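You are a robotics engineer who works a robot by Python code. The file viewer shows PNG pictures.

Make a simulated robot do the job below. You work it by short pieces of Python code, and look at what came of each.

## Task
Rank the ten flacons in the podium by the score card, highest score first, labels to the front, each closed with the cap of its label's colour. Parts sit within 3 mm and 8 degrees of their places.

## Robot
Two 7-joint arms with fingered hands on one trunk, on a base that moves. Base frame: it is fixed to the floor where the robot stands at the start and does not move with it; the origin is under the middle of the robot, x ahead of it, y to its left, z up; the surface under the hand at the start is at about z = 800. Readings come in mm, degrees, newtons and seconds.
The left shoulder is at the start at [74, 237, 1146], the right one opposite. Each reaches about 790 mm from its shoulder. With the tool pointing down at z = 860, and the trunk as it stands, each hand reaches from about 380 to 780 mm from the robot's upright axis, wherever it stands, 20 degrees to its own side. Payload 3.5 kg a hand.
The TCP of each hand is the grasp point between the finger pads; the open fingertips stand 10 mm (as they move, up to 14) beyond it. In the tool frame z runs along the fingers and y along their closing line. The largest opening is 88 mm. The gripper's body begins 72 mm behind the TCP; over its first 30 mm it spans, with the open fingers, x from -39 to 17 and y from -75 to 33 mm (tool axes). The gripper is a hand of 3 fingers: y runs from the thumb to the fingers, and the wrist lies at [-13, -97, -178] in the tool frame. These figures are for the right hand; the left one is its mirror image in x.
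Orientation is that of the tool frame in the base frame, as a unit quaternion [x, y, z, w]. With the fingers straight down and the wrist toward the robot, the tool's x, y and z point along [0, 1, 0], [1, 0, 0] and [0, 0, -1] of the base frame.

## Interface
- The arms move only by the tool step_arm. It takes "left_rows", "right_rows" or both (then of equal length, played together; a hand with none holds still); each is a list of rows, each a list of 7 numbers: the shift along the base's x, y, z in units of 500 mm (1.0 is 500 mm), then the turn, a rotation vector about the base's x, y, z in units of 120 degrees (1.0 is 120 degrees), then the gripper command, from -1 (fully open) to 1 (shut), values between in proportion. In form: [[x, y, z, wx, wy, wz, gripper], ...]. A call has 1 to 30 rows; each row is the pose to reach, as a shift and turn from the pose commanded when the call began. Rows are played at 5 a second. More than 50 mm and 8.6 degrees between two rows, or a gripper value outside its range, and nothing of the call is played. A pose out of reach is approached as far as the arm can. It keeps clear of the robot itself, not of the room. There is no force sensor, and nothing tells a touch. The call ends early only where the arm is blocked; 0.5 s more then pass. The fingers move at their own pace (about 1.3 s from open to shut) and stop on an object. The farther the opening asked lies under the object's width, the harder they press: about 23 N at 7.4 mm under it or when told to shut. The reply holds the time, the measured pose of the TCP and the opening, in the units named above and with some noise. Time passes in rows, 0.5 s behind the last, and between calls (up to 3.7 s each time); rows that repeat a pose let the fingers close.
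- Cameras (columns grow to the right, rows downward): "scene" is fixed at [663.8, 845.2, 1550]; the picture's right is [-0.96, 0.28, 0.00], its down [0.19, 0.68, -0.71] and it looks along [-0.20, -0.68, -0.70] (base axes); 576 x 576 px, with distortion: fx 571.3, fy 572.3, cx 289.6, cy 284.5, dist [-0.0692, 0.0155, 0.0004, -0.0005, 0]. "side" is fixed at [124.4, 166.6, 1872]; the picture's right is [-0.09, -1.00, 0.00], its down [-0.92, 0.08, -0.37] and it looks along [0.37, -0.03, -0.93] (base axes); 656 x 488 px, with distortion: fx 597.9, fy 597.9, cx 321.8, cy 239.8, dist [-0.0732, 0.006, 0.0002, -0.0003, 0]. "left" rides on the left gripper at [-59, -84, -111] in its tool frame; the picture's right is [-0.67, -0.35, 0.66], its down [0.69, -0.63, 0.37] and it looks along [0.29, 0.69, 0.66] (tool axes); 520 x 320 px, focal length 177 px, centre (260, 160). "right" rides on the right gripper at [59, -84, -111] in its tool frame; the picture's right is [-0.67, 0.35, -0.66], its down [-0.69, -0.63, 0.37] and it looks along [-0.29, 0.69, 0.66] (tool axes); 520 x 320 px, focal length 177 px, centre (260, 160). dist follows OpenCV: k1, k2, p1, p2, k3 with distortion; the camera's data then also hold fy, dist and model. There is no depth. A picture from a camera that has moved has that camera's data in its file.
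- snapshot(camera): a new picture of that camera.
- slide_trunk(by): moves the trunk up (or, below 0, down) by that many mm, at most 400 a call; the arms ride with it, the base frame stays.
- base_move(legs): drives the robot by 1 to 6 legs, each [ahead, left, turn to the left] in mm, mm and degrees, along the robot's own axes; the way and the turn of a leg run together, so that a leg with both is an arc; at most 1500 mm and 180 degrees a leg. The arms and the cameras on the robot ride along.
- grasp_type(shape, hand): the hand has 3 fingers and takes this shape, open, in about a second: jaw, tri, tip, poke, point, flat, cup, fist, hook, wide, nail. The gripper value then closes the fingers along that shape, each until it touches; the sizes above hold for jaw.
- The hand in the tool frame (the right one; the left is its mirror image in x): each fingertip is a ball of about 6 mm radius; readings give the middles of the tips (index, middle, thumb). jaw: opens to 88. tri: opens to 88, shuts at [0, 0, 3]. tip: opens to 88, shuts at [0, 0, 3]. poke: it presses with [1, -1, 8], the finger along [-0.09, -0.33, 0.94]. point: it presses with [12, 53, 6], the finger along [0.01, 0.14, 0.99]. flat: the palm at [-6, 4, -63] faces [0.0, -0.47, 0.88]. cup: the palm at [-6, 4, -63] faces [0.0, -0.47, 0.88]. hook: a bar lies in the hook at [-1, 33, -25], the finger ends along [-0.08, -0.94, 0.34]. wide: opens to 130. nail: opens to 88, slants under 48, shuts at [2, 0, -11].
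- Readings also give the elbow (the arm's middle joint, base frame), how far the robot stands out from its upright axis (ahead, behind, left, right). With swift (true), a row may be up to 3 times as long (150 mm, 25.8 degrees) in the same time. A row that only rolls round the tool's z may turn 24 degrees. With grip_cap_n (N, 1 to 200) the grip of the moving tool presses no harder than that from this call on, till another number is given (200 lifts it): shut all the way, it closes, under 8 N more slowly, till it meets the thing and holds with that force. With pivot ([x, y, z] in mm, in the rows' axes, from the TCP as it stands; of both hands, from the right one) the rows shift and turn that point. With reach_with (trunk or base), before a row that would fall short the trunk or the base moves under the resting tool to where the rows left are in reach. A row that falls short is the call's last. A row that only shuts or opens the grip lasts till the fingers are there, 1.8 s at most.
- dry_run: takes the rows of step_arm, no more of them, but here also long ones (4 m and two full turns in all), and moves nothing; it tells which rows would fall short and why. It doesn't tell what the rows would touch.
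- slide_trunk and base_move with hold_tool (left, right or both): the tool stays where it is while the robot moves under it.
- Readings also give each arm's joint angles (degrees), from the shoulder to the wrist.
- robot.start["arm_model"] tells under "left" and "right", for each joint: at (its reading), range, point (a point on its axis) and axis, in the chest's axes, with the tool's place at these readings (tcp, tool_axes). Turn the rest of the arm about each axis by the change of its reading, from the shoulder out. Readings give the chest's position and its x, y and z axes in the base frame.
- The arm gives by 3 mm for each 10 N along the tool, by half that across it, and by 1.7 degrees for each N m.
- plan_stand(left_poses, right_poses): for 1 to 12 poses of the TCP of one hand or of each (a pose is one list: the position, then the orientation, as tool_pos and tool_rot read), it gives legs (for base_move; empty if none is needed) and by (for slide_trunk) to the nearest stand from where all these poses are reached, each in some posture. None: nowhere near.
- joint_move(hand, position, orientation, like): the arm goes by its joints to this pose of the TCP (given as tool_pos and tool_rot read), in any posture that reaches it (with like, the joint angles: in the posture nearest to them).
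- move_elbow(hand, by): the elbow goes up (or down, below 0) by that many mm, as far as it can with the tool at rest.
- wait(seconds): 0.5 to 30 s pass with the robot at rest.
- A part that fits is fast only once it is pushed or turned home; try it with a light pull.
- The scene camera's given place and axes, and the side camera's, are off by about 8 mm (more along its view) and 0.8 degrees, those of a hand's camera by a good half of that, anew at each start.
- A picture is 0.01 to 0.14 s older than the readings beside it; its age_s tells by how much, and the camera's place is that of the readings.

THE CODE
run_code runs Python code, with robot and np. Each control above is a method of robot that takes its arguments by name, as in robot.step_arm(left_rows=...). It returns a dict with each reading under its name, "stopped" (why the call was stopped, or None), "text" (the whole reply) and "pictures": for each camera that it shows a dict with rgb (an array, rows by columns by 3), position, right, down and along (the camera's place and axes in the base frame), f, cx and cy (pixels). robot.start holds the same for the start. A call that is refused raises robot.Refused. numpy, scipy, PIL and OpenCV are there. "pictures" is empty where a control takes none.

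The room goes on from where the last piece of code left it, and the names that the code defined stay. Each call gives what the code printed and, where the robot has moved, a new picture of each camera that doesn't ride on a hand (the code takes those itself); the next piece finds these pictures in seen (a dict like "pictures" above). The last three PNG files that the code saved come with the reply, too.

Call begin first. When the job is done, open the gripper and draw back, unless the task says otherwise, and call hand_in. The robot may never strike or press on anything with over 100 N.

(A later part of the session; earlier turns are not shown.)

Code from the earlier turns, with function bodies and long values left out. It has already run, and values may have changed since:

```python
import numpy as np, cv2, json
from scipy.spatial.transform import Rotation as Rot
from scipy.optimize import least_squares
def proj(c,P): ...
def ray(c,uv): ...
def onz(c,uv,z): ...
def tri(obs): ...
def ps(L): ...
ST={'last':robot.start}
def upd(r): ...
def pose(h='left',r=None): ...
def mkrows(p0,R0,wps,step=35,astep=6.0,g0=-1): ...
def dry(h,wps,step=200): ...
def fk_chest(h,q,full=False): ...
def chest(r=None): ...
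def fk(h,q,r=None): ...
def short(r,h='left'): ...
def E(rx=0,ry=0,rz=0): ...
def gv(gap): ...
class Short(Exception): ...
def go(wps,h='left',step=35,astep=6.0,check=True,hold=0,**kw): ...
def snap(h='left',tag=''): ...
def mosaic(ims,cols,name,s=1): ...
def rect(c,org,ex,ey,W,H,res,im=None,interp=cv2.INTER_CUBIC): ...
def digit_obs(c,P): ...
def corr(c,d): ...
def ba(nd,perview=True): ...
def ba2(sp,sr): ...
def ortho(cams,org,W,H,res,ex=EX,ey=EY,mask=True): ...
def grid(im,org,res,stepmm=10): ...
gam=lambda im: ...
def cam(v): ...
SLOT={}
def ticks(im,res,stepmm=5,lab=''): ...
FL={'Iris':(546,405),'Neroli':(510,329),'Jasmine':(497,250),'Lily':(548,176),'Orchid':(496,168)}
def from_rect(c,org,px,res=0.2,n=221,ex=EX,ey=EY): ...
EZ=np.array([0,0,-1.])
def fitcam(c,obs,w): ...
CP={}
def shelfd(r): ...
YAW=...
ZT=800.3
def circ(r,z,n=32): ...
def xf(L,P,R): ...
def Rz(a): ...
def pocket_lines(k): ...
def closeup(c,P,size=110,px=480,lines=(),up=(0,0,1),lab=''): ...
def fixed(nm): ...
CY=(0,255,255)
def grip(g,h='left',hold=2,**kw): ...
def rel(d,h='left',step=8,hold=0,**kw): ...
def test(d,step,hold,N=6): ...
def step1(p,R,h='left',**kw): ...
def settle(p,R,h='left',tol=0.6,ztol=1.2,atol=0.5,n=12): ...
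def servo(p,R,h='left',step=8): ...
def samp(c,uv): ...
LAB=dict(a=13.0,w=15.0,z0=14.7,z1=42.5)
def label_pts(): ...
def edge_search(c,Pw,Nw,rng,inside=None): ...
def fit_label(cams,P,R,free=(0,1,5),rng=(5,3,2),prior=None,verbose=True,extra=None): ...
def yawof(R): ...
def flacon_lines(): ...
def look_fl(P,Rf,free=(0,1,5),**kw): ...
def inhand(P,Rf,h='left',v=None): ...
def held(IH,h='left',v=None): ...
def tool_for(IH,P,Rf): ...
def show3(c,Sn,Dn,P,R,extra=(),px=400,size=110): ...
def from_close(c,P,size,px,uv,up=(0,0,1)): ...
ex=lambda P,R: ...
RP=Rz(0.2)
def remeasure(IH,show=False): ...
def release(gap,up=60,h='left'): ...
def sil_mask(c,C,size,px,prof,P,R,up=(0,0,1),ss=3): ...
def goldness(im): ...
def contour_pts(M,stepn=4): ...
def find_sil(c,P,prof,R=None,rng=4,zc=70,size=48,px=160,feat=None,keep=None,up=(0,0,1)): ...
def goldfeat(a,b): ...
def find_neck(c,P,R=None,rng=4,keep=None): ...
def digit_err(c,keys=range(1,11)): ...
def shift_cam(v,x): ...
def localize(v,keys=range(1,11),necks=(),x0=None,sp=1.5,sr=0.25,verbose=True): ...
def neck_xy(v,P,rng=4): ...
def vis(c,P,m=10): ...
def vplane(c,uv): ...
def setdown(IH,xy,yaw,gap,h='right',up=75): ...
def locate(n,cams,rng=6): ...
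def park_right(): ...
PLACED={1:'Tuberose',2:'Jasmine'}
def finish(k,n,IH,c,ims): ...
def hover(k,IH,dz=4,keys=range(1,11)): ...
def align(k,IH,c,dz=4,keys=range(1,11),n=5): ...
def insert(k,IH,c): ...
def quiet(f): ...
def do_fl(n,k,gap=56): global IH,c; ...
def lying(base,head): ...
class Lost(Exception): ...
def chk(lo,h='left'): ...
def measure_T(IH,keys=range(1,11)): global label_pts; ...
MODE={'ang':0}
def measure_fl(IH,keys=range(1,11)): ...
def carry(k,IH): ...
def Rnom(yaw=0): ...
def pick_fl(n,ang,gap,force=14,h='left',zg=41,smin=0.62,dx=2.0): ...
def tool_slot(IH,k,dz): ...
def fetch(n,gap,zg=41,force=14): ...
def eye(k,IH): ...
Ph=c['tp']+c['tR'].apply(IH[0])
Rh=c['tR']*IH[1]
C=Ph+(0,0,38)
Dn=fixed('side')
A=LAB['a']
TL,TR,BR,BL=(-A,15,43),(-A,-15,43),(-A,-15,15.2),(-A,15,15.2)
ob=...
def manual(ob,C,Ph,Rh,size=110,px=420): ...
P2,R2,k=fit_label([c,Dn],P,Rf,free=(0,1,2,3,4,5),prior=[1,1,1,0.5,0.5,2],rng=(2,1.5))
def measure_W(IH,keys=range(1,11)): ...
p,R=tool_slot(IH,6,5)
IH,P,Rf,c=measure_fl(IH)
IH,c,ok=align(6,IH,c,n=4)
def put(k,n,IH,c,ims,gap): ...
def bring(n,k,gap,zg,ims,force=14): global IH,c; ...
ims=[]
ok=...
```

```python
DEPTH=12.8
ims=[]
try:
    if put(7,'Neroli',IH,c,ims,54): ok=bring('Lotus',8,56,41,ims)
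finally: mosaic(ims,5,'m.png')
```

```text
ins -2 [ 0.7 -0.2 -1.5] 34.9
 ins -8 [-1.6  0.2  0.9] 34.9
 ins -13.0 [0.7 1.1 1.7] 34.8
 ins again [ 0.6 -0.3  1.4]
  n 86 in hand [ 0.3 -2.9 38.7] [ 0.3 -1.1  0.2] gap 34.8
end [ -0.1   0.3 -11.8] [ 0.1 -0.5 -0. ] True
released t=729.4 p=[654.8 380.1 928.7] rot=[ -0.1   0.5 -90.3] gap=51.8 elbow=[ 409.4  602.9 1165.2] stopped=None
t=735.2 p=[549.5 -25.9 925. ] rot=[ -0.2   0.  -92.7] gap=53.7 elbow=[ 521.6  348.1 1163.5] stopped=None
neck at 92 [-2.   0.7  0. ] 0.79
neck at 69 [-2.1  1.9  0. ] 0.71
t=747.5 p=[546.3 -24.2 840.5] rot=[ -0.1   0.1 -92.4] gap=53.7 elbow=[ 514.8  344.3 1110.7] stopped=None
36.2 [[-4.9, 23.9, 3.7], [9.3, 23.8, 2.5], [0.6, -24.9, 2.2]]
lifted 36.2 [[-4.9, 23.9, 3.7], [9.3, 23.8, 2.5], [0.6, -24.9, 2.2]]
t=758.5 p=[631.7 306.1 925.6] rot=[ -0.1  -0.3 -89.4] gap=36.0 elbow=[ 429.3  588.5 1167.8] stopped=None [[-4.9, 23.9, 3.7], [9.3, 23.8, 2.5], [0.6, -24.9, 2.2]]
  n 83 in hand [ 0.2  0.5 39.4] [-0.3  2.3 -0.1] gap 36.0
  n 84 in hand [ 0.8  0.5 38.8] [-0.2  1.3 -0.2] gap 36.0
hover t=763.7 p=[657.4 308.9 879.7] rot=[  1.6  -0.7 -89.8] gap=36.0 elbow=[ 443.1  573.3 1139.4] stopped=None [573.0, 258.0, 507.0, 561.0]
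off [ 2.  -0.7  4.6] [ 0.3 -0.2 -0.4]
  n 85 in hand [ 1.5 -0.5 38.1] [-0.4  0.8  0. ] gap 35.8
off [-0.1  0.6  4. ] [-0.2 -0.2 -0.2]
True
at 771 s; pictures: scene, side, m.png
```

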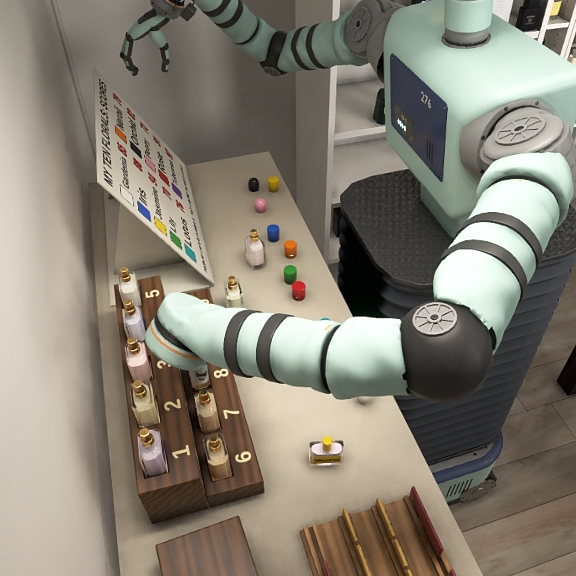

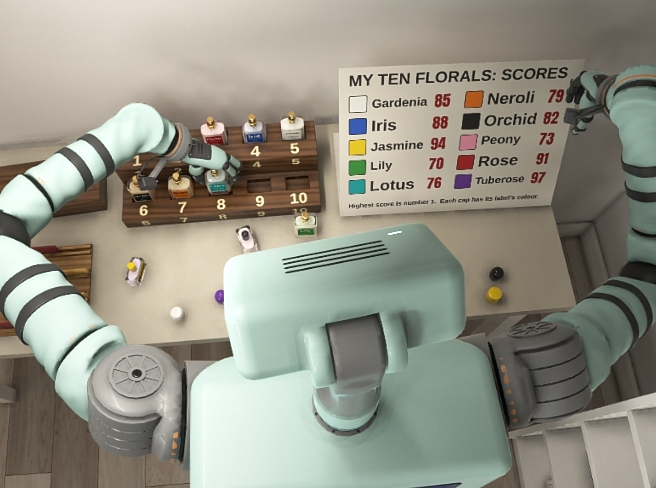

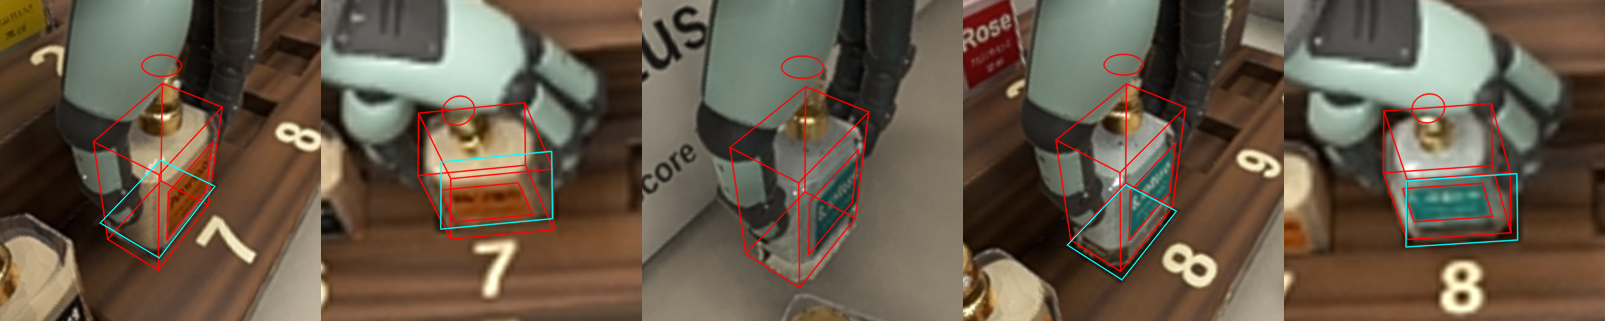

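```python
DEPTH=12.3
FL['Peony']=(505.3,40.5)
ims=[]
try:
    if put(8,'Lotus',IH,c,ims,54): ok=bring('Peony',9,56,41,ims)
finally: mosaic(ims,5,'m.png')
```

```text
ins -2 [-2.6  1.6  1. ] 35.8
 ins -8 [-0.7 -0.6 -0. ] 35.8
 ins -12.5 [-0.6 -1.  -1.1] 35.8
  n 80 in hand [ 0.8  1.1 39.1] [-0.8  2.1 -0.2] gap 35.8
end [  0.8  -1.8 -13.4] [-0.6  1.7  0.2] True
released t=776.7 p=[658.  308.5 925.5] rot=[  0.7  -0.2 -89.9] gap=53.3 elbow=[ 440.4  572.6 1160.1] stopped=None
t=782.1 p=[507.8  41.2 925.8] rot=[  0.2   0.  -77. ] gap=56.1 elbow=[ 518.8  409.9 1187.9] stopped=None
neck at 92 [-1.6  0.4  0. ] 1.04
neck at 69 [-2.4 -0.5  0. ] 0.89
t=788.9 p=[502.   39.7 841.1] rot=[  0.3  -0.3 -77. ] gap=56.1 elbow=[ 518.3  405.4 1119.6] stopped=None
35.2 [[-5.1, 22.7, 2.8], [10.4, 24.3, 2.8], [-0.2, -25.0, 2.6]]
lifted 34.8 [[-5.1, 22.7, 2.8], [10.4, 24.3, 2.8], [-0.2, -25.0, 2.6]]
t=797.5 p=[627.2 232.1 929.7] rot=[  0.1   0.3 -89.9] gap=34.3 elbow=[ 464.3  546.9 1181.2] stopped=None [[-5.1, 22.7, 2.8], [10.4, 24.3, 2.8], [0.0, -25.5, 1.6]]
  n 85 in hand [-1.2 -0.  39.4] [ 0.3  6.2 -3. ] gap 34.3
  n 88 in hand [-2.1 -0.3 37. ] [ 0.5  7.1 -2. ] gap 35.1
hover t=802.9 p=[658.3 235.5 880.3] rot=[  1.9  -2.1 -86.8] gap=35.1 elbow=[ 473.3  536.3 1149.9] stopped=None [564.0, 258.0, 473.0, 561.0]
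off [-0.2  0.5  6.8] [0.2 4.6 0.9]
  n 87 in hand [-3.  -0.6 38.3] [ 0.9  7.2 -2. ] gap 35.1
off [-1.   0.3  2.7] [ 0.7  4.8 -0.2]
  n 85 in hand [-3.2 -0.3 38.7] [ 0.6  9.4 -2.4] gap 34.2
off [-0.7 -2.5  3.2] [-0.3  6.9 -0.9]
  n 89 in hand [-5.4 -2.2 36.8] [ 1.   9.1 -2.6] gap 33.9
off [-1.9  2.7  7.2] [ 0.7  6.6 -0.7]
  n 87 in hand [-3.3  1.1 38.1] [ 1.2  7.  -2.6] gap 34.8
False
at 816 s; pictures: scene, side, m.png
```

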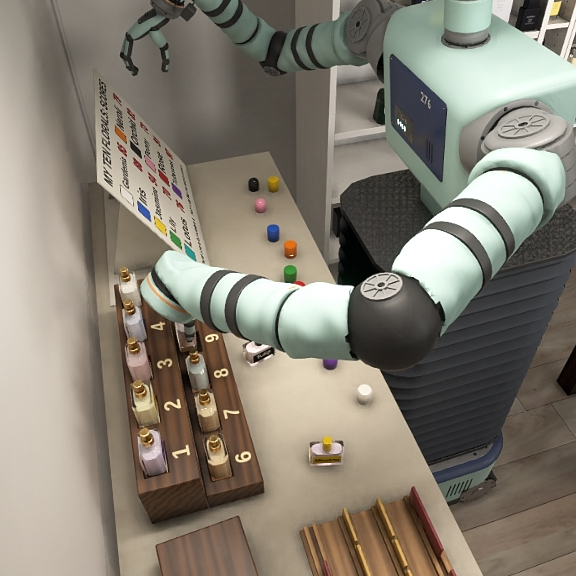

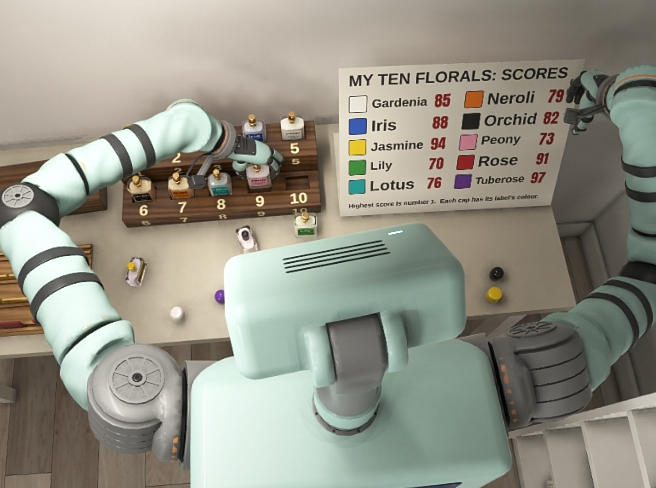

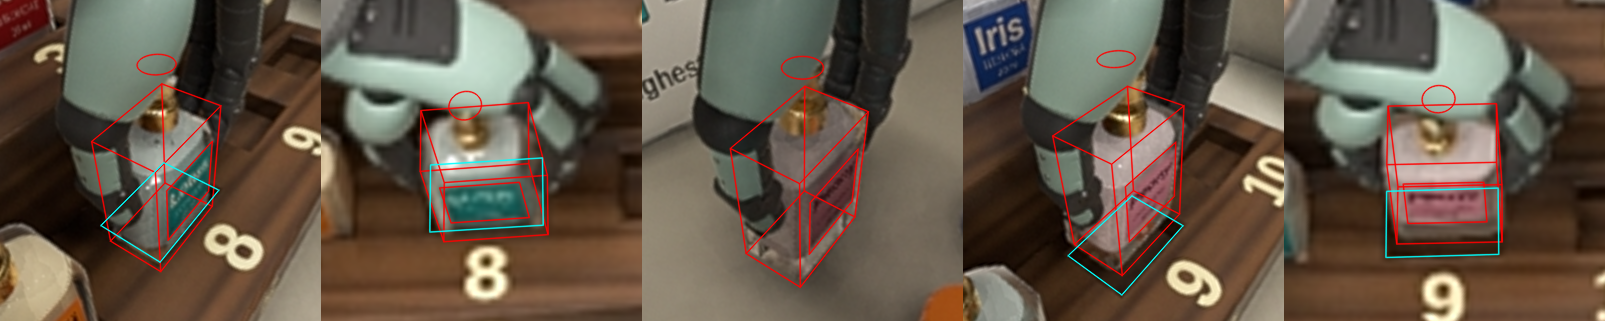

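```python
IHf=IH
IH=(np.array([1.0,-0.5,39.0]),Rnom().inv()*Rz(-2))
p,R=tool_slot(IH,9,5); step1(p,R); settle(p,R)
c=eye(9,IH)
```

```text
loc n 3 err [ 0.8 -1.1  1.3] [-0.02, -0.0, -0.06] res 0.09
[ 0.5 -0.7  6.6] [ 0.2  0.2 -0.1] 34.0 [[-5.1, 22.7, 2.8], [9.7, 22.9, 2.8], [-0.3, -26.5, 2.6]]
at 819 s; pictures: scene, side, m.png
```

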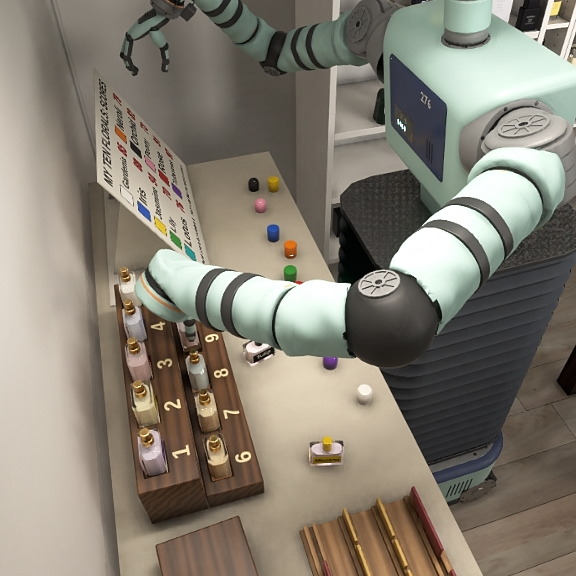

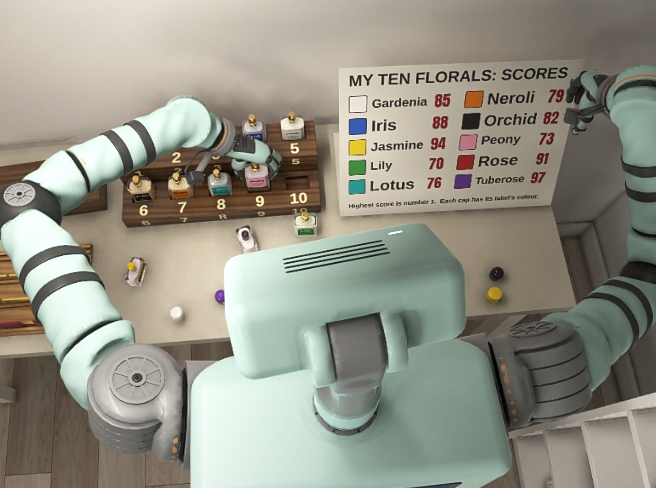

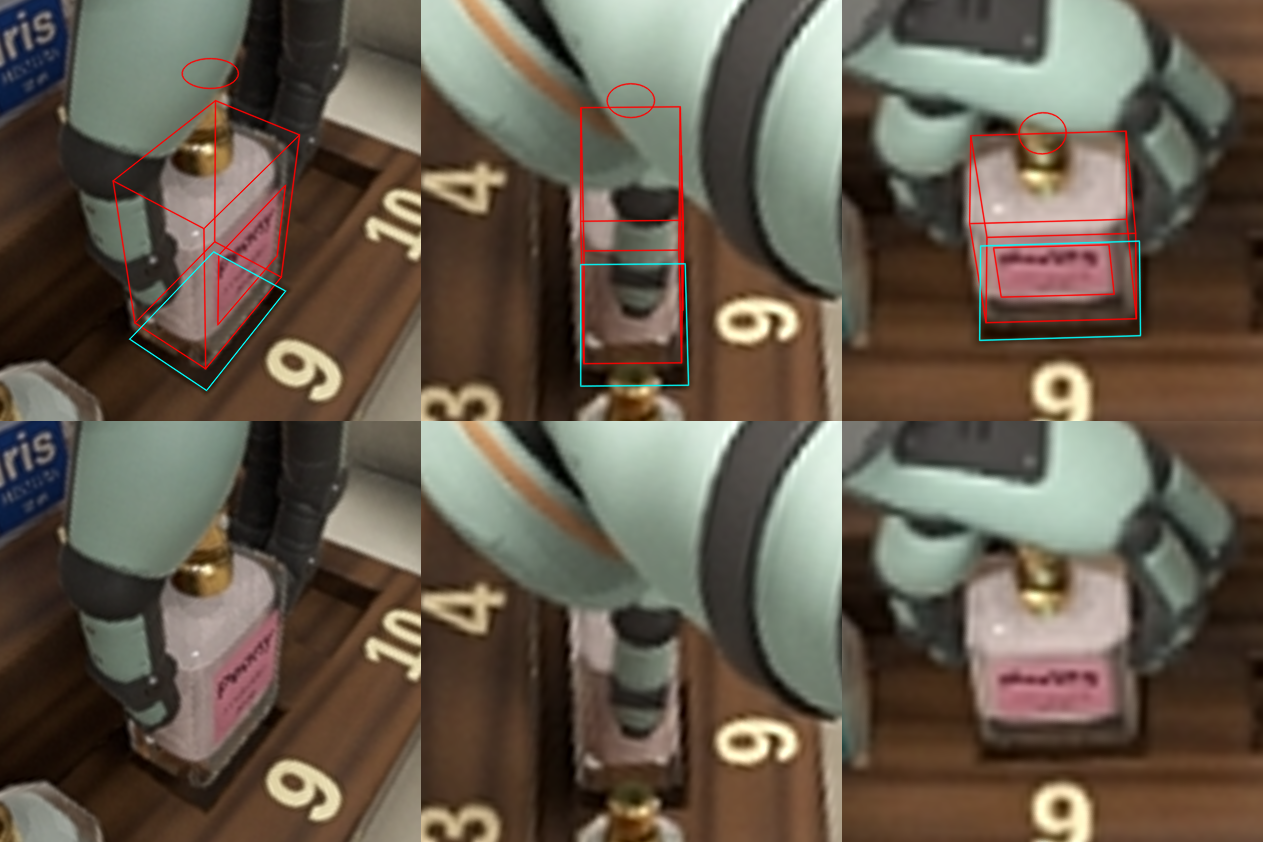

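```python
Ph=c['tp']+c['tR'].apply(IH[0]); Rh=c['tR']*IH[1]
Pn=Ph+(0.8,0.4,0); Rn=Rot.from_rotvec([0,3.3,-0.5],degrees=True)*Rh
IH=(c['tR'].inv().apply(Pn-c['tp']),c['tR'].inv()*Rn)
p,R=tool_slot(IH,9,3); settle(p-c['err'][:3]*0.7,R,tol=0.5)
c['err']=c['err']*0.7
ok=insert(9,IH,c); print(ok)
c=eye(9,IH)
```

```text
ins -2 [0.9 0.6 0.2] 34.1
 ins -8 [ 1.4 -0.4 -0. ] 34.1
 ins -12.5 [-1.1  0.7  1.9] 34.1
 ins again [-0.4  0.1 -0.9]
True
loc n 3 err [ 0.7 -1.   0.4] [-0.02, -0.0, -0.07] res 0.4
[ -0.2  -0.4 -13.8] [-0.2  1.3 -0.2] 33.8 [[-5.1, 21.3, 3.8], [9.5, 23.0, 3.0], [0.1, -26.1, 3.5]]
at 829 s; pictures: scene, side, m.png
```

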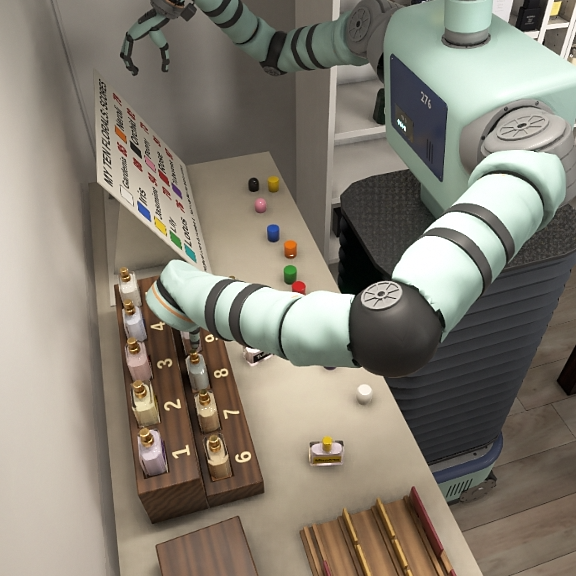

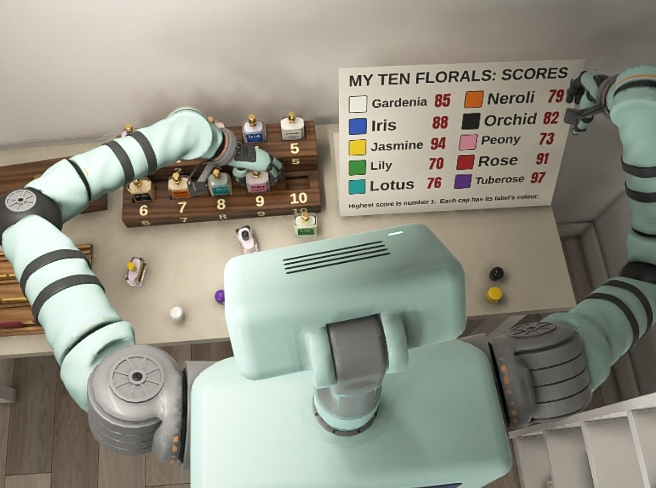

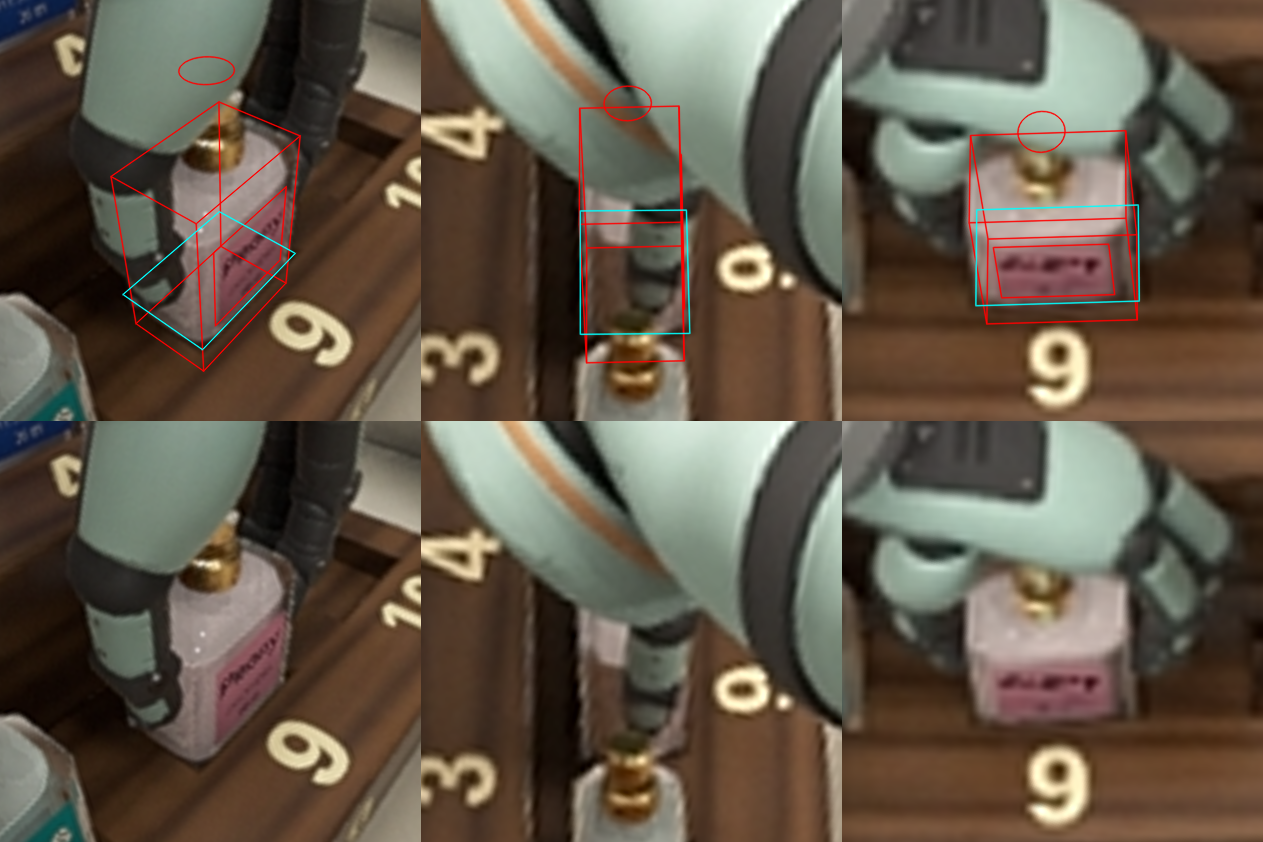

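```python
r=release(54,66); PLACED[9]='Peony'
ims=[]
try: ok=bring('Lily',10,55,41,ims)
finally: mosaic(ims,3,'m.png')
```

```text
t=837.2 p=[570.  152.8 926. ] rot=[  0.1  -0.1 -92.4] gap=56.2 elbow=[ 491.6  507.6 1193.9] stopped=None
neck at 92 [-1.1 -0.1  0. ] 1.13
neck at 69 [-0.6 -0.8  0. ] 1.13
t=844.9 p=[567.5 151.1 840.5] rot=[ -0.1   0.3 -92.6] gap=56.2 elbow=[ 496.8  495.9 1139.5] stopped=None
34.7 [[-5.2, 21.5, 2.3], [8.5, 22.4, 3.4], [-0.3, -27.2, 2.4]]
lifted 34.3 [[-5.2, 21.5, 2.3], [9.0, 21.9, 3.7], [-0.3, -27.2, 2.4]]
t=851.5 p=[631.2 163.5 926.8] rot=[ -0.2   0.4 -89.9] gap=34.7 elbow=[ 495.1  497.9 1176. ] stopped=None [[-5.2, 21.5, 2.3], [9.3, 22.0, 2.5], [1.0, -26.9, 3.5]]
  n 88 in hand [ 0.5 -1.2 39.6] [-0.2  1.1 -0.2] gap 34.7
  n 87 in hand [ 2.9 -2.  37.8] [-0.1  0.5 -0.1] gap 34.6
hover t=856.6 p=[658.1 159.6 880.4] rot=[  0.5  -0.4 -89.4] gap=34.6 elbow=[ 502.6  480.7 1143.6] stopped=None [575.0, 258.0, 415.0, 564.0]
off [ 3.3 -0.4  5.3] [ 0.  -0.1  0.2]
  n 87 in hand [ 1.  -2.2 39.5] [ 0.1 -0.   0.4] gap 34.5
off [-0.8  0.1  2.7] [ 0.6 -0.3  0.3]
True
at 862 s; pictures: scene, side, m.png
```

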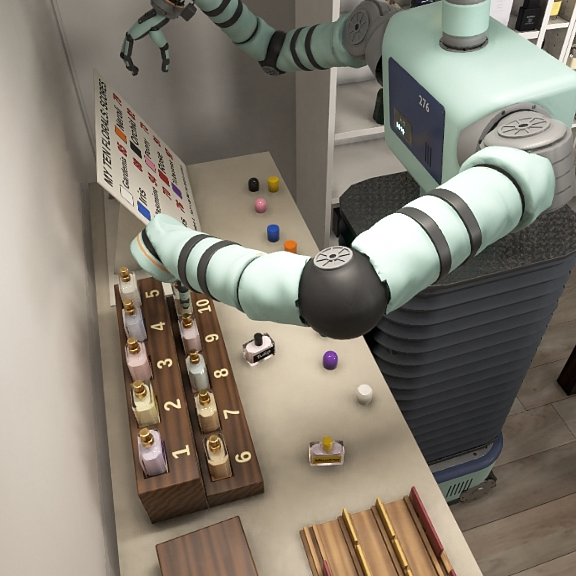

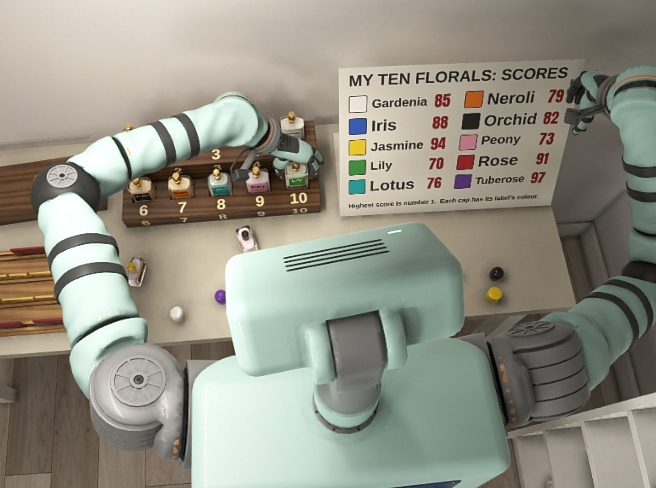

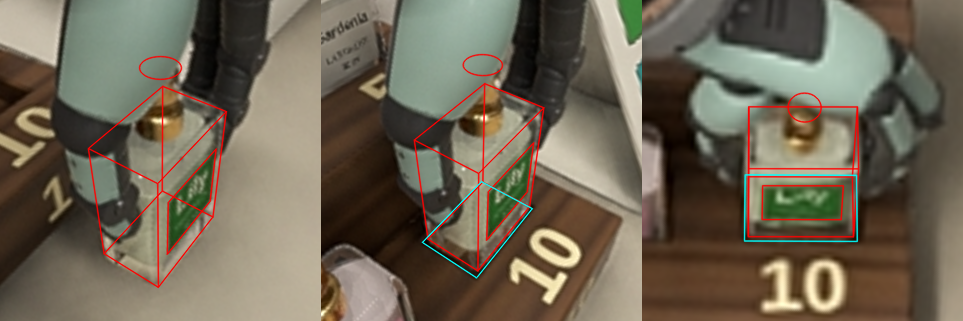

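```python
ims=[]
assert put(10,'Lily',IH,c,ims,53)
go([((630,180,1000),E(0,0,-80),gv(60),20)])
SV=[]
for p,R in [((640,260,1010),E(0,0,-45)),((690,280,1020),E(0,0,0)),((690,400,1020),E(0,0,0)),((690,500,1020),E(0,0,0)),((690,480,1020),E(0,0,-45)),((690,360,1020),E(0,0,-60)),((680,380,1020),E(0,0,35)),((620,400,980),E(0,-25,0)),((620,280,980),E(0,-25,0))]:
    try: r=go([(p,R)]); SV.append(snap(tag='survey'))
    except Short as e: print('skip',p,str(e)[:150])
r=go([((560,620,1080),E(0,0,-30))]); print(short(r))
Sn=fixed('scene'); Dn=fixed('side')
SVC=[localize(v) for v in SV]
mosaic([v['rgb'] for v in SV],3,'m.png')
```

```text
ins -2 [-0.6 -0.7 -1. ] 34.5
 ins -8 [ 0.5 -0.3  0.5] 34.5
 ins -12.5 [-0.4  1.2 -0. ] 34.5
  n 87 in hand [ 2.3 -1.1 40.2] [-0.2  0.7  0.2] gap 34.5
end [  1.2   0.  -12.5] [-0.6  0.4  0.3] True
released t=868.5 p=[654.3 160.8 928.9] rot=[ -0.4  -0.2 -89.9] gap=52.8 elbow=[ 498.2  484.  1169.8] stopped=None
t=895.1 p=[ 560.   620.1 1081.4] rot=[ -0.1  -0.2 -29.7] gap=59.4 elbow=[ 194.6  662.2 1232.3] stopped=None
loc n 6 err [ 0.9 -0.6  0.7] [0.01, 0.02, 0.03] res 0.44
loc n 8 err [-0.2  0.3 -0.5] [-0.03, 0.15, -0.0] res 0.32
loc n 6 err [ 0.2 -0.5  0.3] [-0.09, 0.0, -0.0] res 0.42
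loc n 5 err [ 0.2 -0.9  0.1] [0.11, 0.11, -0.08] res 0.26
loc n 10 err [ 0.9 -0.2  0.1] [0.07, 0.03, -0.03] res 0.45
loc n 9 err [1.8 0.6 0.6] [-0.04, 0.04, -0.08] res 0.39
loc n 6 err [ 1.4 -0.5 -0.3] [-0.06, 0.06, -0.13] res 0.38
loc n 7 err [ 1.1 -0.5  0.3] [-0.04, -0.04, 0.14] res 0.86
loc n 8 err [ 0.9 -0.2  0.9] [-0.09, -0.02, -0.13] res 0.62
at 895 s; pictures: scene, side, m.png
```

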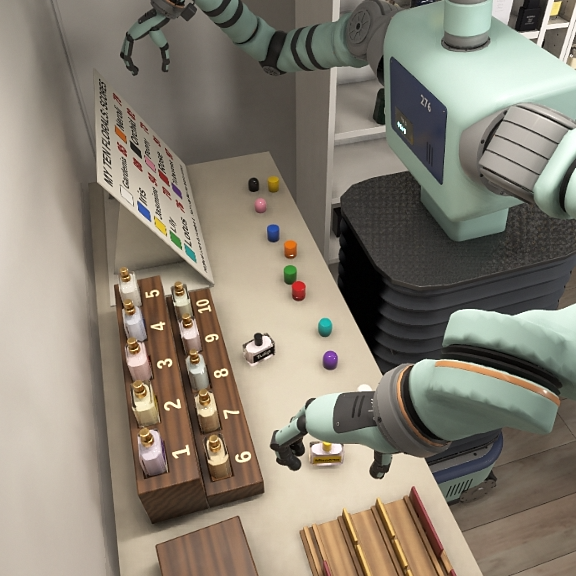

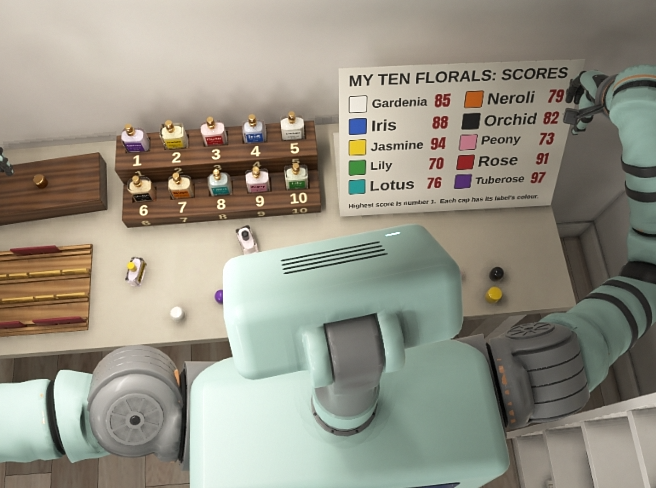

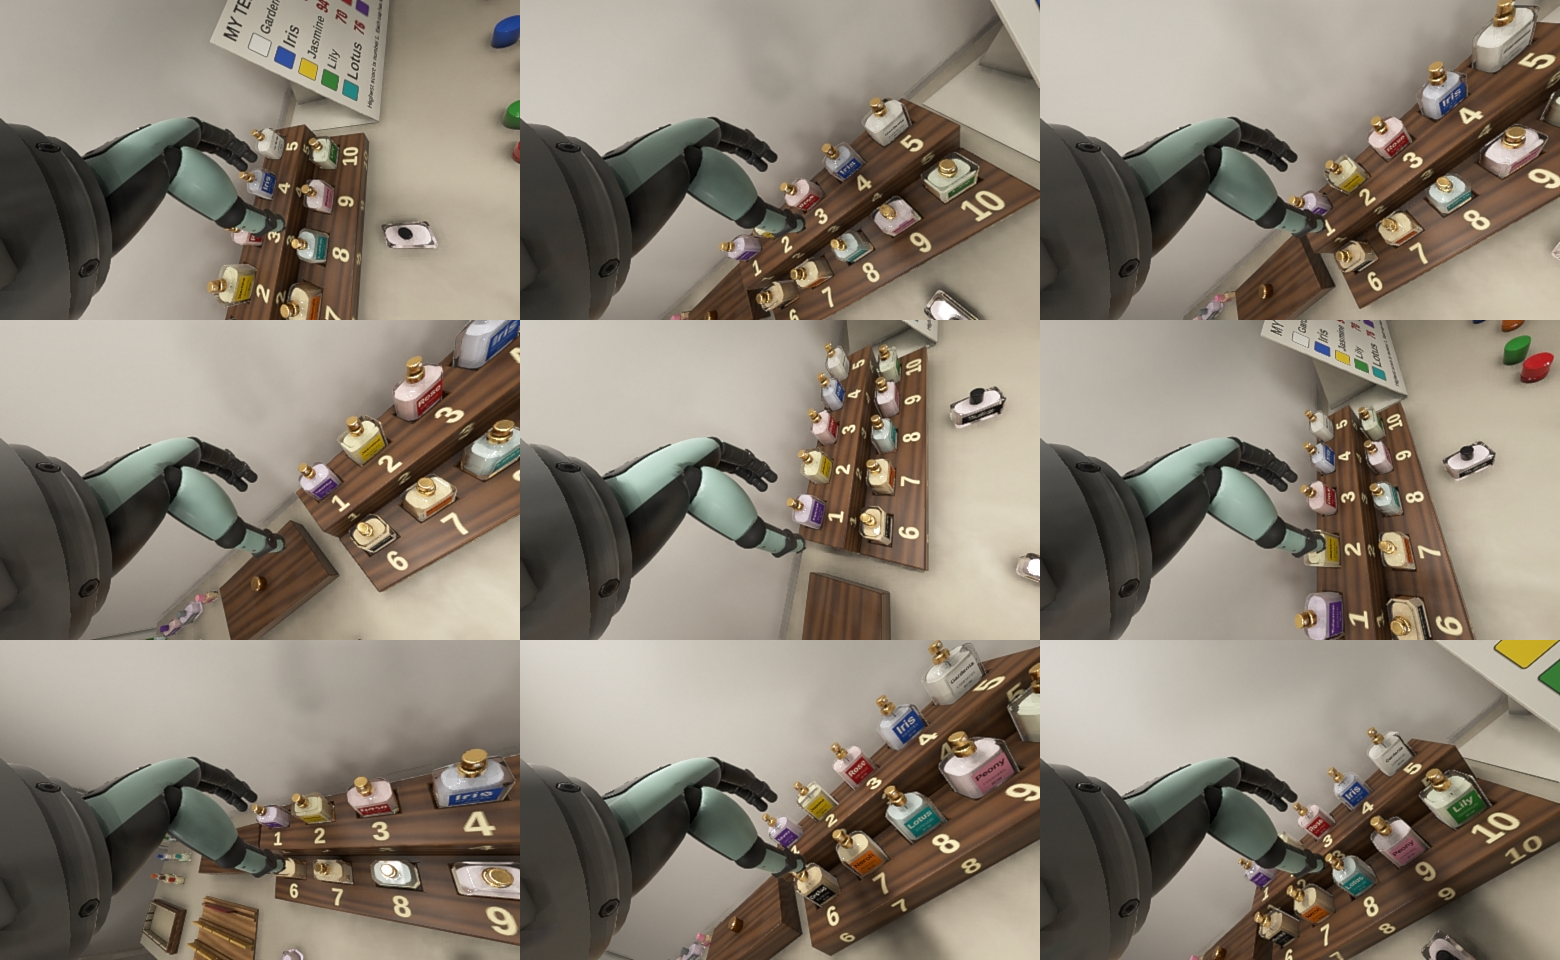

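```python
def survey(cams,z0=-13):
    out={}
    for k in range(1,11):
        P0=SLOT[k]+(0,0,z0)
        for it in range(2):
            ob=[]
            for c in cams:
                if all(vis(c,P0+np.array(d),3) for d in [(0,0,80),(9,0,60),(-9,0,60),(0,9,60),(0,-9,60)]):
                    uv,s,_=find_neck(c,P0,rng=4 if it==0 else 2)
                    if s>0.9: ob.append((c,uv))
            f=lambda Q:np.ravel([(proj(c,Q)[0]-uv)/0.4 for c,uv in ob])
            s=least_squares(f,P0+(0,0,70),loss='soft_l1'); P0=s.x-(0,0,70)
        lc=[c for c in cams if c['rgb'].shape[0]==320 and vis(c,P0+(-13,15,30)) and vis(c,P0+(-13,-15,30)) and (P0[0]-c['position'][0])>0.5*abs(P0[1]-c['position'][1])]
        P,R,n_=fit_label(lc,P0,RP,free=(0,1,2,5),rng=(2,1.5),verbose=False)
        out[k]=P0; print(k,PLACED[k],'neck',P0-SLOT[k],'n',len(ob),'res px',np.abs(s.fun).mean().round(2)*0.4,'| label',P-SLOT[k],'yaw %.1f'%yawof(R))
    return out
NECKS=survey(SVC+[Sn,Dn])
```

```text
1 Tuberose neck [  1.4   0.8 -14.3] n 9 res px 0.132 | label [  0.9   0.8 -13.6] yaw -2.1
2 Jasmine neck [  1.2   1.6 -14. ] n 8 res px 0.11599999999999999 | label [  0.4   1.5 -12.7] yaw -0.3
3 Rose neck [  1.6   0.7 -13.8] n 10 res px 0.128 | label [  1.4   0.2 -13.2] yaw 0.8
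4 Iris neck [  0.1  -1.  -13.9] n 10 res px 0.08000000000000002 | label [ -0.3  -1.6 -13.3] yaw -0.7
5 Gardenia neck [  0.1   0.7 -13.6] n 7 res px 0.11599999999999999 | label [ -0.1  -0.1 -10.6] yaw -5.1
6 Orchid neck [  1.6  -0.4 -13.7] n 7 res px 0.35600000000000004 | label [  1.1  -0.5 -13.9] yaw 0.3
7 Neroli neck [  0.8  -0.8 -14.8] n 10 res px 0.256 | label [  0.3  -0.7 -13.5] yaw -1.2
8 Lotus neck [  2.   -0.5 -11.7] n 9 res px 0.268 | label [  1.1  -1.1 -13.3] yaw 0.3
9 Peony neck [  0.1   0.3 -14.4] n 10 res px 0.272 | label [ -0.3   0.2 -13.9] yaw 0.6
10 Lily neck [  1.2   0.8 -13.8] n 7 res px 0.21600000000000003 | label [  0.9   0.2 -13.5] yaw -0.4
at 895 s; pictures: none, as the robot has not moved
```

```python
r=go([((560,450,1020),E(0,0,-50),gv(44))])
r=upd(robot.slide_trunk(by=90,hold_tool='both')); print(short(r),'|',short(r,'right'),r['chest position'],shelfd(r))
for nme in ('white','purple','teal','red','green','orange','blue'):
    out=[]
    for yaw in (0,-30,-60,-90):
        P=np.array([*CP[nme][:2],816]); R=E(0,0,yaw)
        t=robot.dry_run(left_rows=mkrows(*pose(),[((P[0]+60,P[1],960),R,0),(P+(0,0,80),R,0),(P,R,0)],60,20))['text']
        out.append((yaw,'every row is in reach' in t))
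    print(nme,out)
```

```text
t=898.9 p=[ 561.1  447.5 1019.7] rot=[ -0.3   0.3 -50. ] gap=43.8 elbow=[ 289.8  641.7 1355.6] stopped=None | t=898.9 p=[ 626.2 -289.7 1065.9] rot=[  0.2   0.  -10.1] gap=45.0 elbow=[ 314.2 -300.2 1053.5] stopped=None [139.2, 134.2, 1245.9] 152.30128036231343
white [(0, False), (-30, True), (-60, True), (-90, True)]
purple [(0, True), (-30, True), (-60, True), (-90, True)]
teal [(0, True), (-30, True), (-60, True), (-90, True)]
red [(0, True), (-30, True), (-60, True), (-90, True)]
green [(0, True), (-30, True), (-60, True), (-90, True)]
orange [(0, True), (-30, True), (-60, True), (-90, True)]
blue [(0, True), (-30, True), (-60, True), (-90, True)]
at 899 s; pictures: scene, side
```

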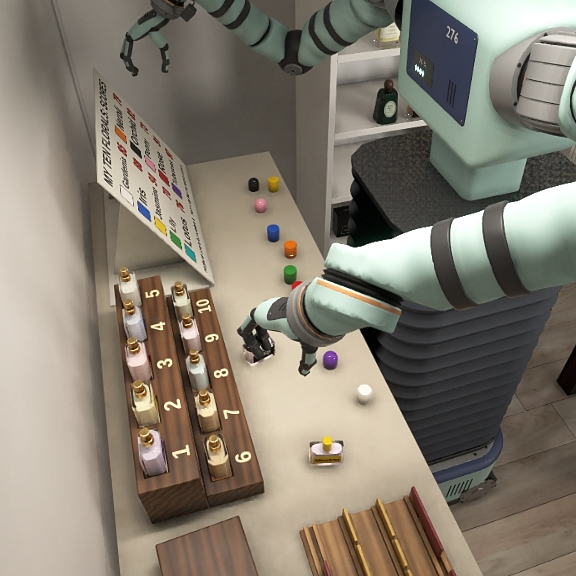

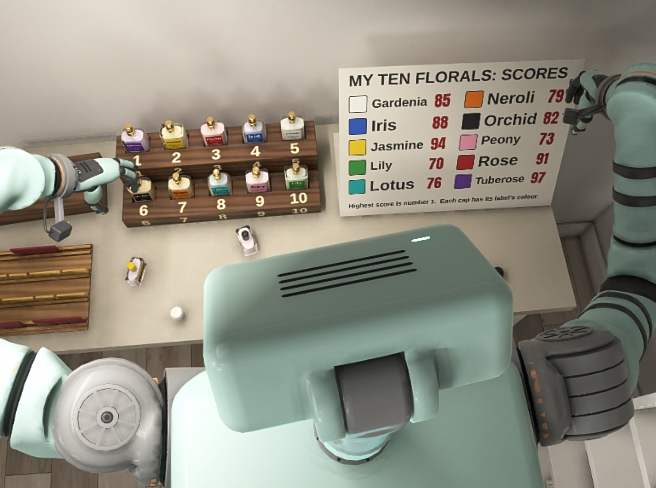

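```python
CV=[]
for p,R in [((500,420,900),E(0,0,-70)),((490,330,880),E(0,0,-70)),((490,230,880),E(0,0,-60)),((490,130,880),E(0,0,-50)),((490,30,880),E(0,0,-40))]:
    r=go([(p,R)]); CV.append(snap(tag='caps')); print(short(ST['last']))
r=go([((500,150,930),E(0,0,-30))])
CVC=[localize(v) for v in CV]
def side_view(c,xy,zc=815,W=44,H=64,res=0.16):
    d=np.array([*xy,0])-c['position']; d[2]=0; d/=np.linalg.norm(d)
    return ticks(rect(c,(*xy,zc),np.array([d[1],-d[0],0]),EZ,W,H,res)[0],res,5)
ims=[]
for nme in ('white','purple','teal','red','green','orange','blue','pink','black','yellow'):
    L=[(np.degrees(np.arcsin(-((CP[nme]-c['position'])/np.linalg.norm(CP[nme]-c['position']))[2]))+0.15*np.linalg.norm(CP[nme]-c['position']),i) for i,c in enumerate(CVC) if vis(c,CP[nme],25)]
    if L: i=min(L)[1]; ims.append(closeup(CVC[i],(*CP[nme][:2],814),50,300,lines=[(xf([circ(12,0),circ(12,28)],(*CP[nme][:2],ZT),Rz(0)),CY)],lab=f'{nme} {i}'))
mosaic(ims,5,'m.png')
```

```text
t=900.8 p=[499.7 419.4 897.1] rot=[  0.5  -0.2 -70.2] gap=43.8 elbow=[ 322.7  644.7 1286.1] stopped=None
t=902.5 p=[490.8 330.8 883.1] rot=[ -0.1  -0.3 -70. ] gap=43.8 elbow=[ 424.7  565.4 1310.6] stopped=None
t=904.6 p=[490.2 231.2 877.7] rot=[  0.1   0.4 -60.2] gap=43.8 elbow=[ 485.4  433.7 1320.5] stopped=None
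t=906.3 p=[490.8 125.9 884.2] rot=[  0.2   0.  -50.1] gap=43.8 elbow=[ 479.9  289.2 1333. ] stopped=None
Traceback (most recent call last):
  File "code89", line 4, in <module>
    r=go([(p,R)]); CV.append(snap(tag='caps')); print(short(ST['last']))
  File "code10", line 17, in go
    if 'every row is in reach' not in d['text']: raise Short(d['text'])
                                                 ^^^^^^^^^^^^^^^^^^^^^^
Short: left hand would fall short: row 1, 2, 3 (row 1: the arm would meet the robot's body; short by 12.0 mm and 1.0 degrees; another posture of the arm reaches the last pose; with reach_with the robot looks for a place from which the rows are in reach)
left fingertips at the last pose, as now bent (base frame): [[507.0, 11.0, 876.0], [516.0, 22.0, 876.0], [466.0, 52.0, 876.0]]
at 906 s; pictures: scene, side
```

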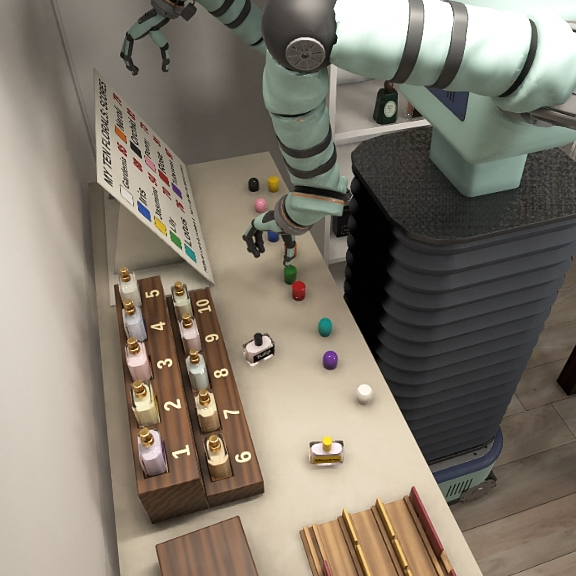

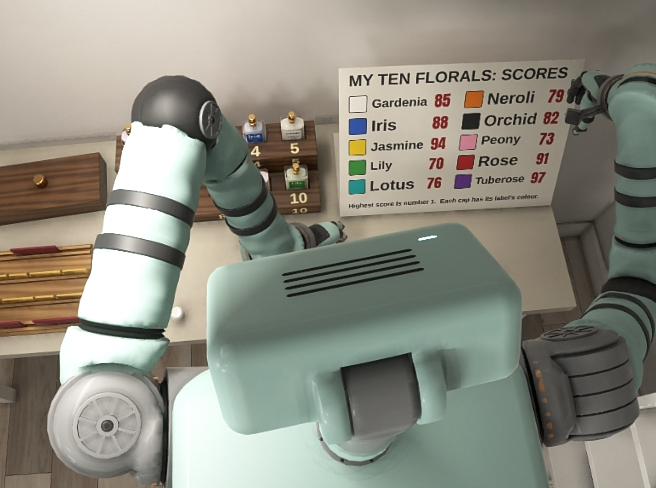

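```python
r=upd(robot.move_elbow(hand='left',by=-200)); print(short(r))
r=go([((490,40,885),E(0,0,-40))]); CV.append(snap(tag='caps')); print(short(r))
r=go([((480,150,920),E(0,0,-30))])
CVC=[localize(v) for v in CV]
ims=[]
for nme in ('white','purple','teal','red','green','orange','blue','pink','black','yellow'):
    L=[(np.degrees(np.arcsin(-((CP[nme]-c['position'])/np.linalg.norm(CP[nme]-c['position']))[2]))+0.15*np.linalg.norm(CP[nme]-c['position']),i) for i,c in enumerate(CVC) if vis(c,CP[nme],25)]
    if L: i=min(L)[1]; ims.append(closeup(CVC[i],(*CP[nme][:2],814),50,300,lines=[(xf([circ(12,0),circ(12,28)],(*CP[nme][:2],ZT),Rz(0)),CY)],lab=f'{nme} {i}'))
mosaic(ims,5,'m.png')
```

```text
t=906.8 p=[491.  126.3 884. ] rot=[  0.1  -0.1 -50.1] gap=43.8 elbow=[ 481.   289.6 1334.6] stopped=None
Traceback (most recent call last):
  File "code90", line 3, in <module>
    r=go([((490,40,885),E(0,0,-40))]); CV.append(snap(tag='caps')); print(short(r))
  File "code10", line 17, in go
    if 'every row is in reach' not in d['text']: raise Short(d['text'])
                                                 ^^^^^^^^^^^^^^^^^^^^^^
Short: left hand would fall short: row 1, 2, 3 (row 1: the arm would meet the robot's body; short by 9.0 mm and 1.0 degrees; another posture of the arm reaches the last pose; with reach_with the robot looks for a place from which the rows are in reach)
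left fingertips at the last pose, as now bent (base frame): [[507.0, 21.0, 881.0], [516.0, 32.0, 881.0], [466.0, 61.0, 881.0]]
at 907 s; pictures: scene, side
```

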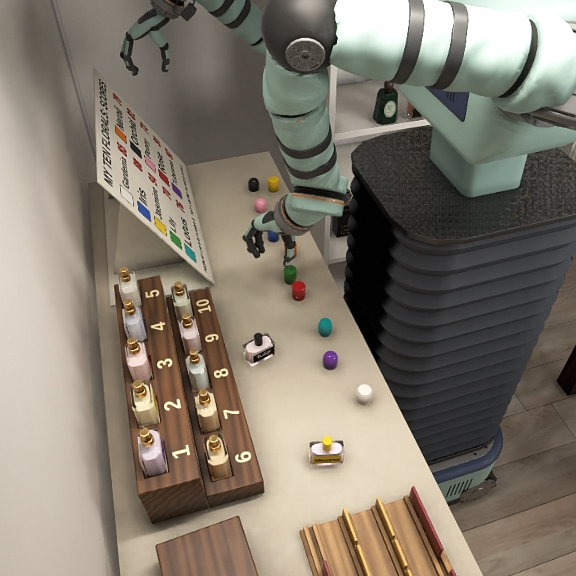

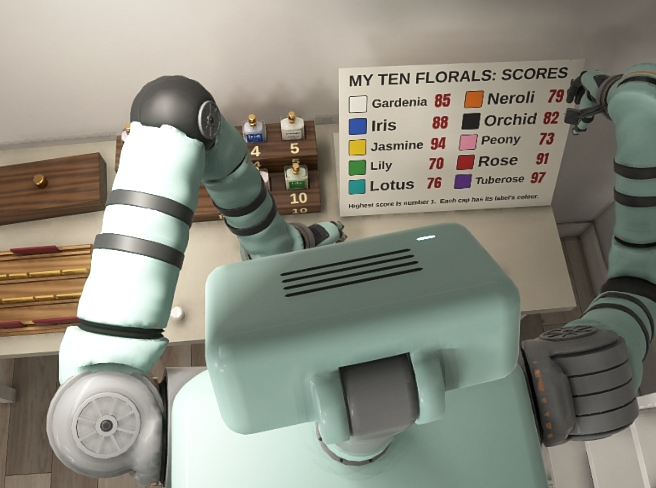

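```python
r=go([((500,250,930),E(0,0,-55)),((540,400,960),E(0,0,-50))]); print(short(r),r['left_joint angles'])
r=upd(robot.move_elbow(hand='left',by=1130-r['left_elbow'][2])); print(short(r),r['left_joint angles'])
CVC=[localize(v) for v in CV]
ims=[]
for nme in ('white','purple','teal','red','green','orange','blue','pink','black','yellow'):
    L=[(np.degrees(np.arcsin(-((CP[nme]-c['position'])/np.linalg.norm(CP[nme]-c['position']))[2]))+0.15*np.linalg.norm(CP[nme]-c['position']),i) for i,c in enumerate(CVC) if vis(c,CP[nme],25)]
    if L: i=min(L)[1]; ims.append(closeup(CVC[i],(*CP[nme][:2],814),50,300,lines=[(xf([circ(12,0),circ(12,28)],(*CP[nme][:2],ZT),Rz(0)),CY)],lab=f'{nme} {i}'))
mosaic(ims,5,'m.png')
```

```text
t=909.7 p=[536.9 401.1 961.1] rot=[ -0.1  -0.3 -49.7] gap=43.8 elbow=[ 359.2  601.2 1372.9] stopped=None [111.2, 77.8, -147.3, 122.0, 148.5, 3.0, -59.8]
t=910.2 p=[537.  400.9 961.1] rot=[ -0.1  -0.3 -49.7] gap=43.8 elbow=[ 360.   599.5 1375. ] stopped=None [111.2, 77.8, -147.3, 122.0, 148.5, 3.0, -59.8]
loc n 3 err [ 0.8 -0.1  1.1] [-0.26, -0.15, 0.04] res 0.51
loc n 2 err [ 1.1 -0.   0.3] [0.12, 0.0, -0.23] res 0.21
loc n 2 err [ 2.8 -0.5  0.7] [-0.34, -0.04, 0.61] res 0.56
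loc n 1 err [ 1.1 -0.9  1.4] [0.04, -0.09, -0.11] res 0.1
at 910 s; pictures: scene, side, m.png
```

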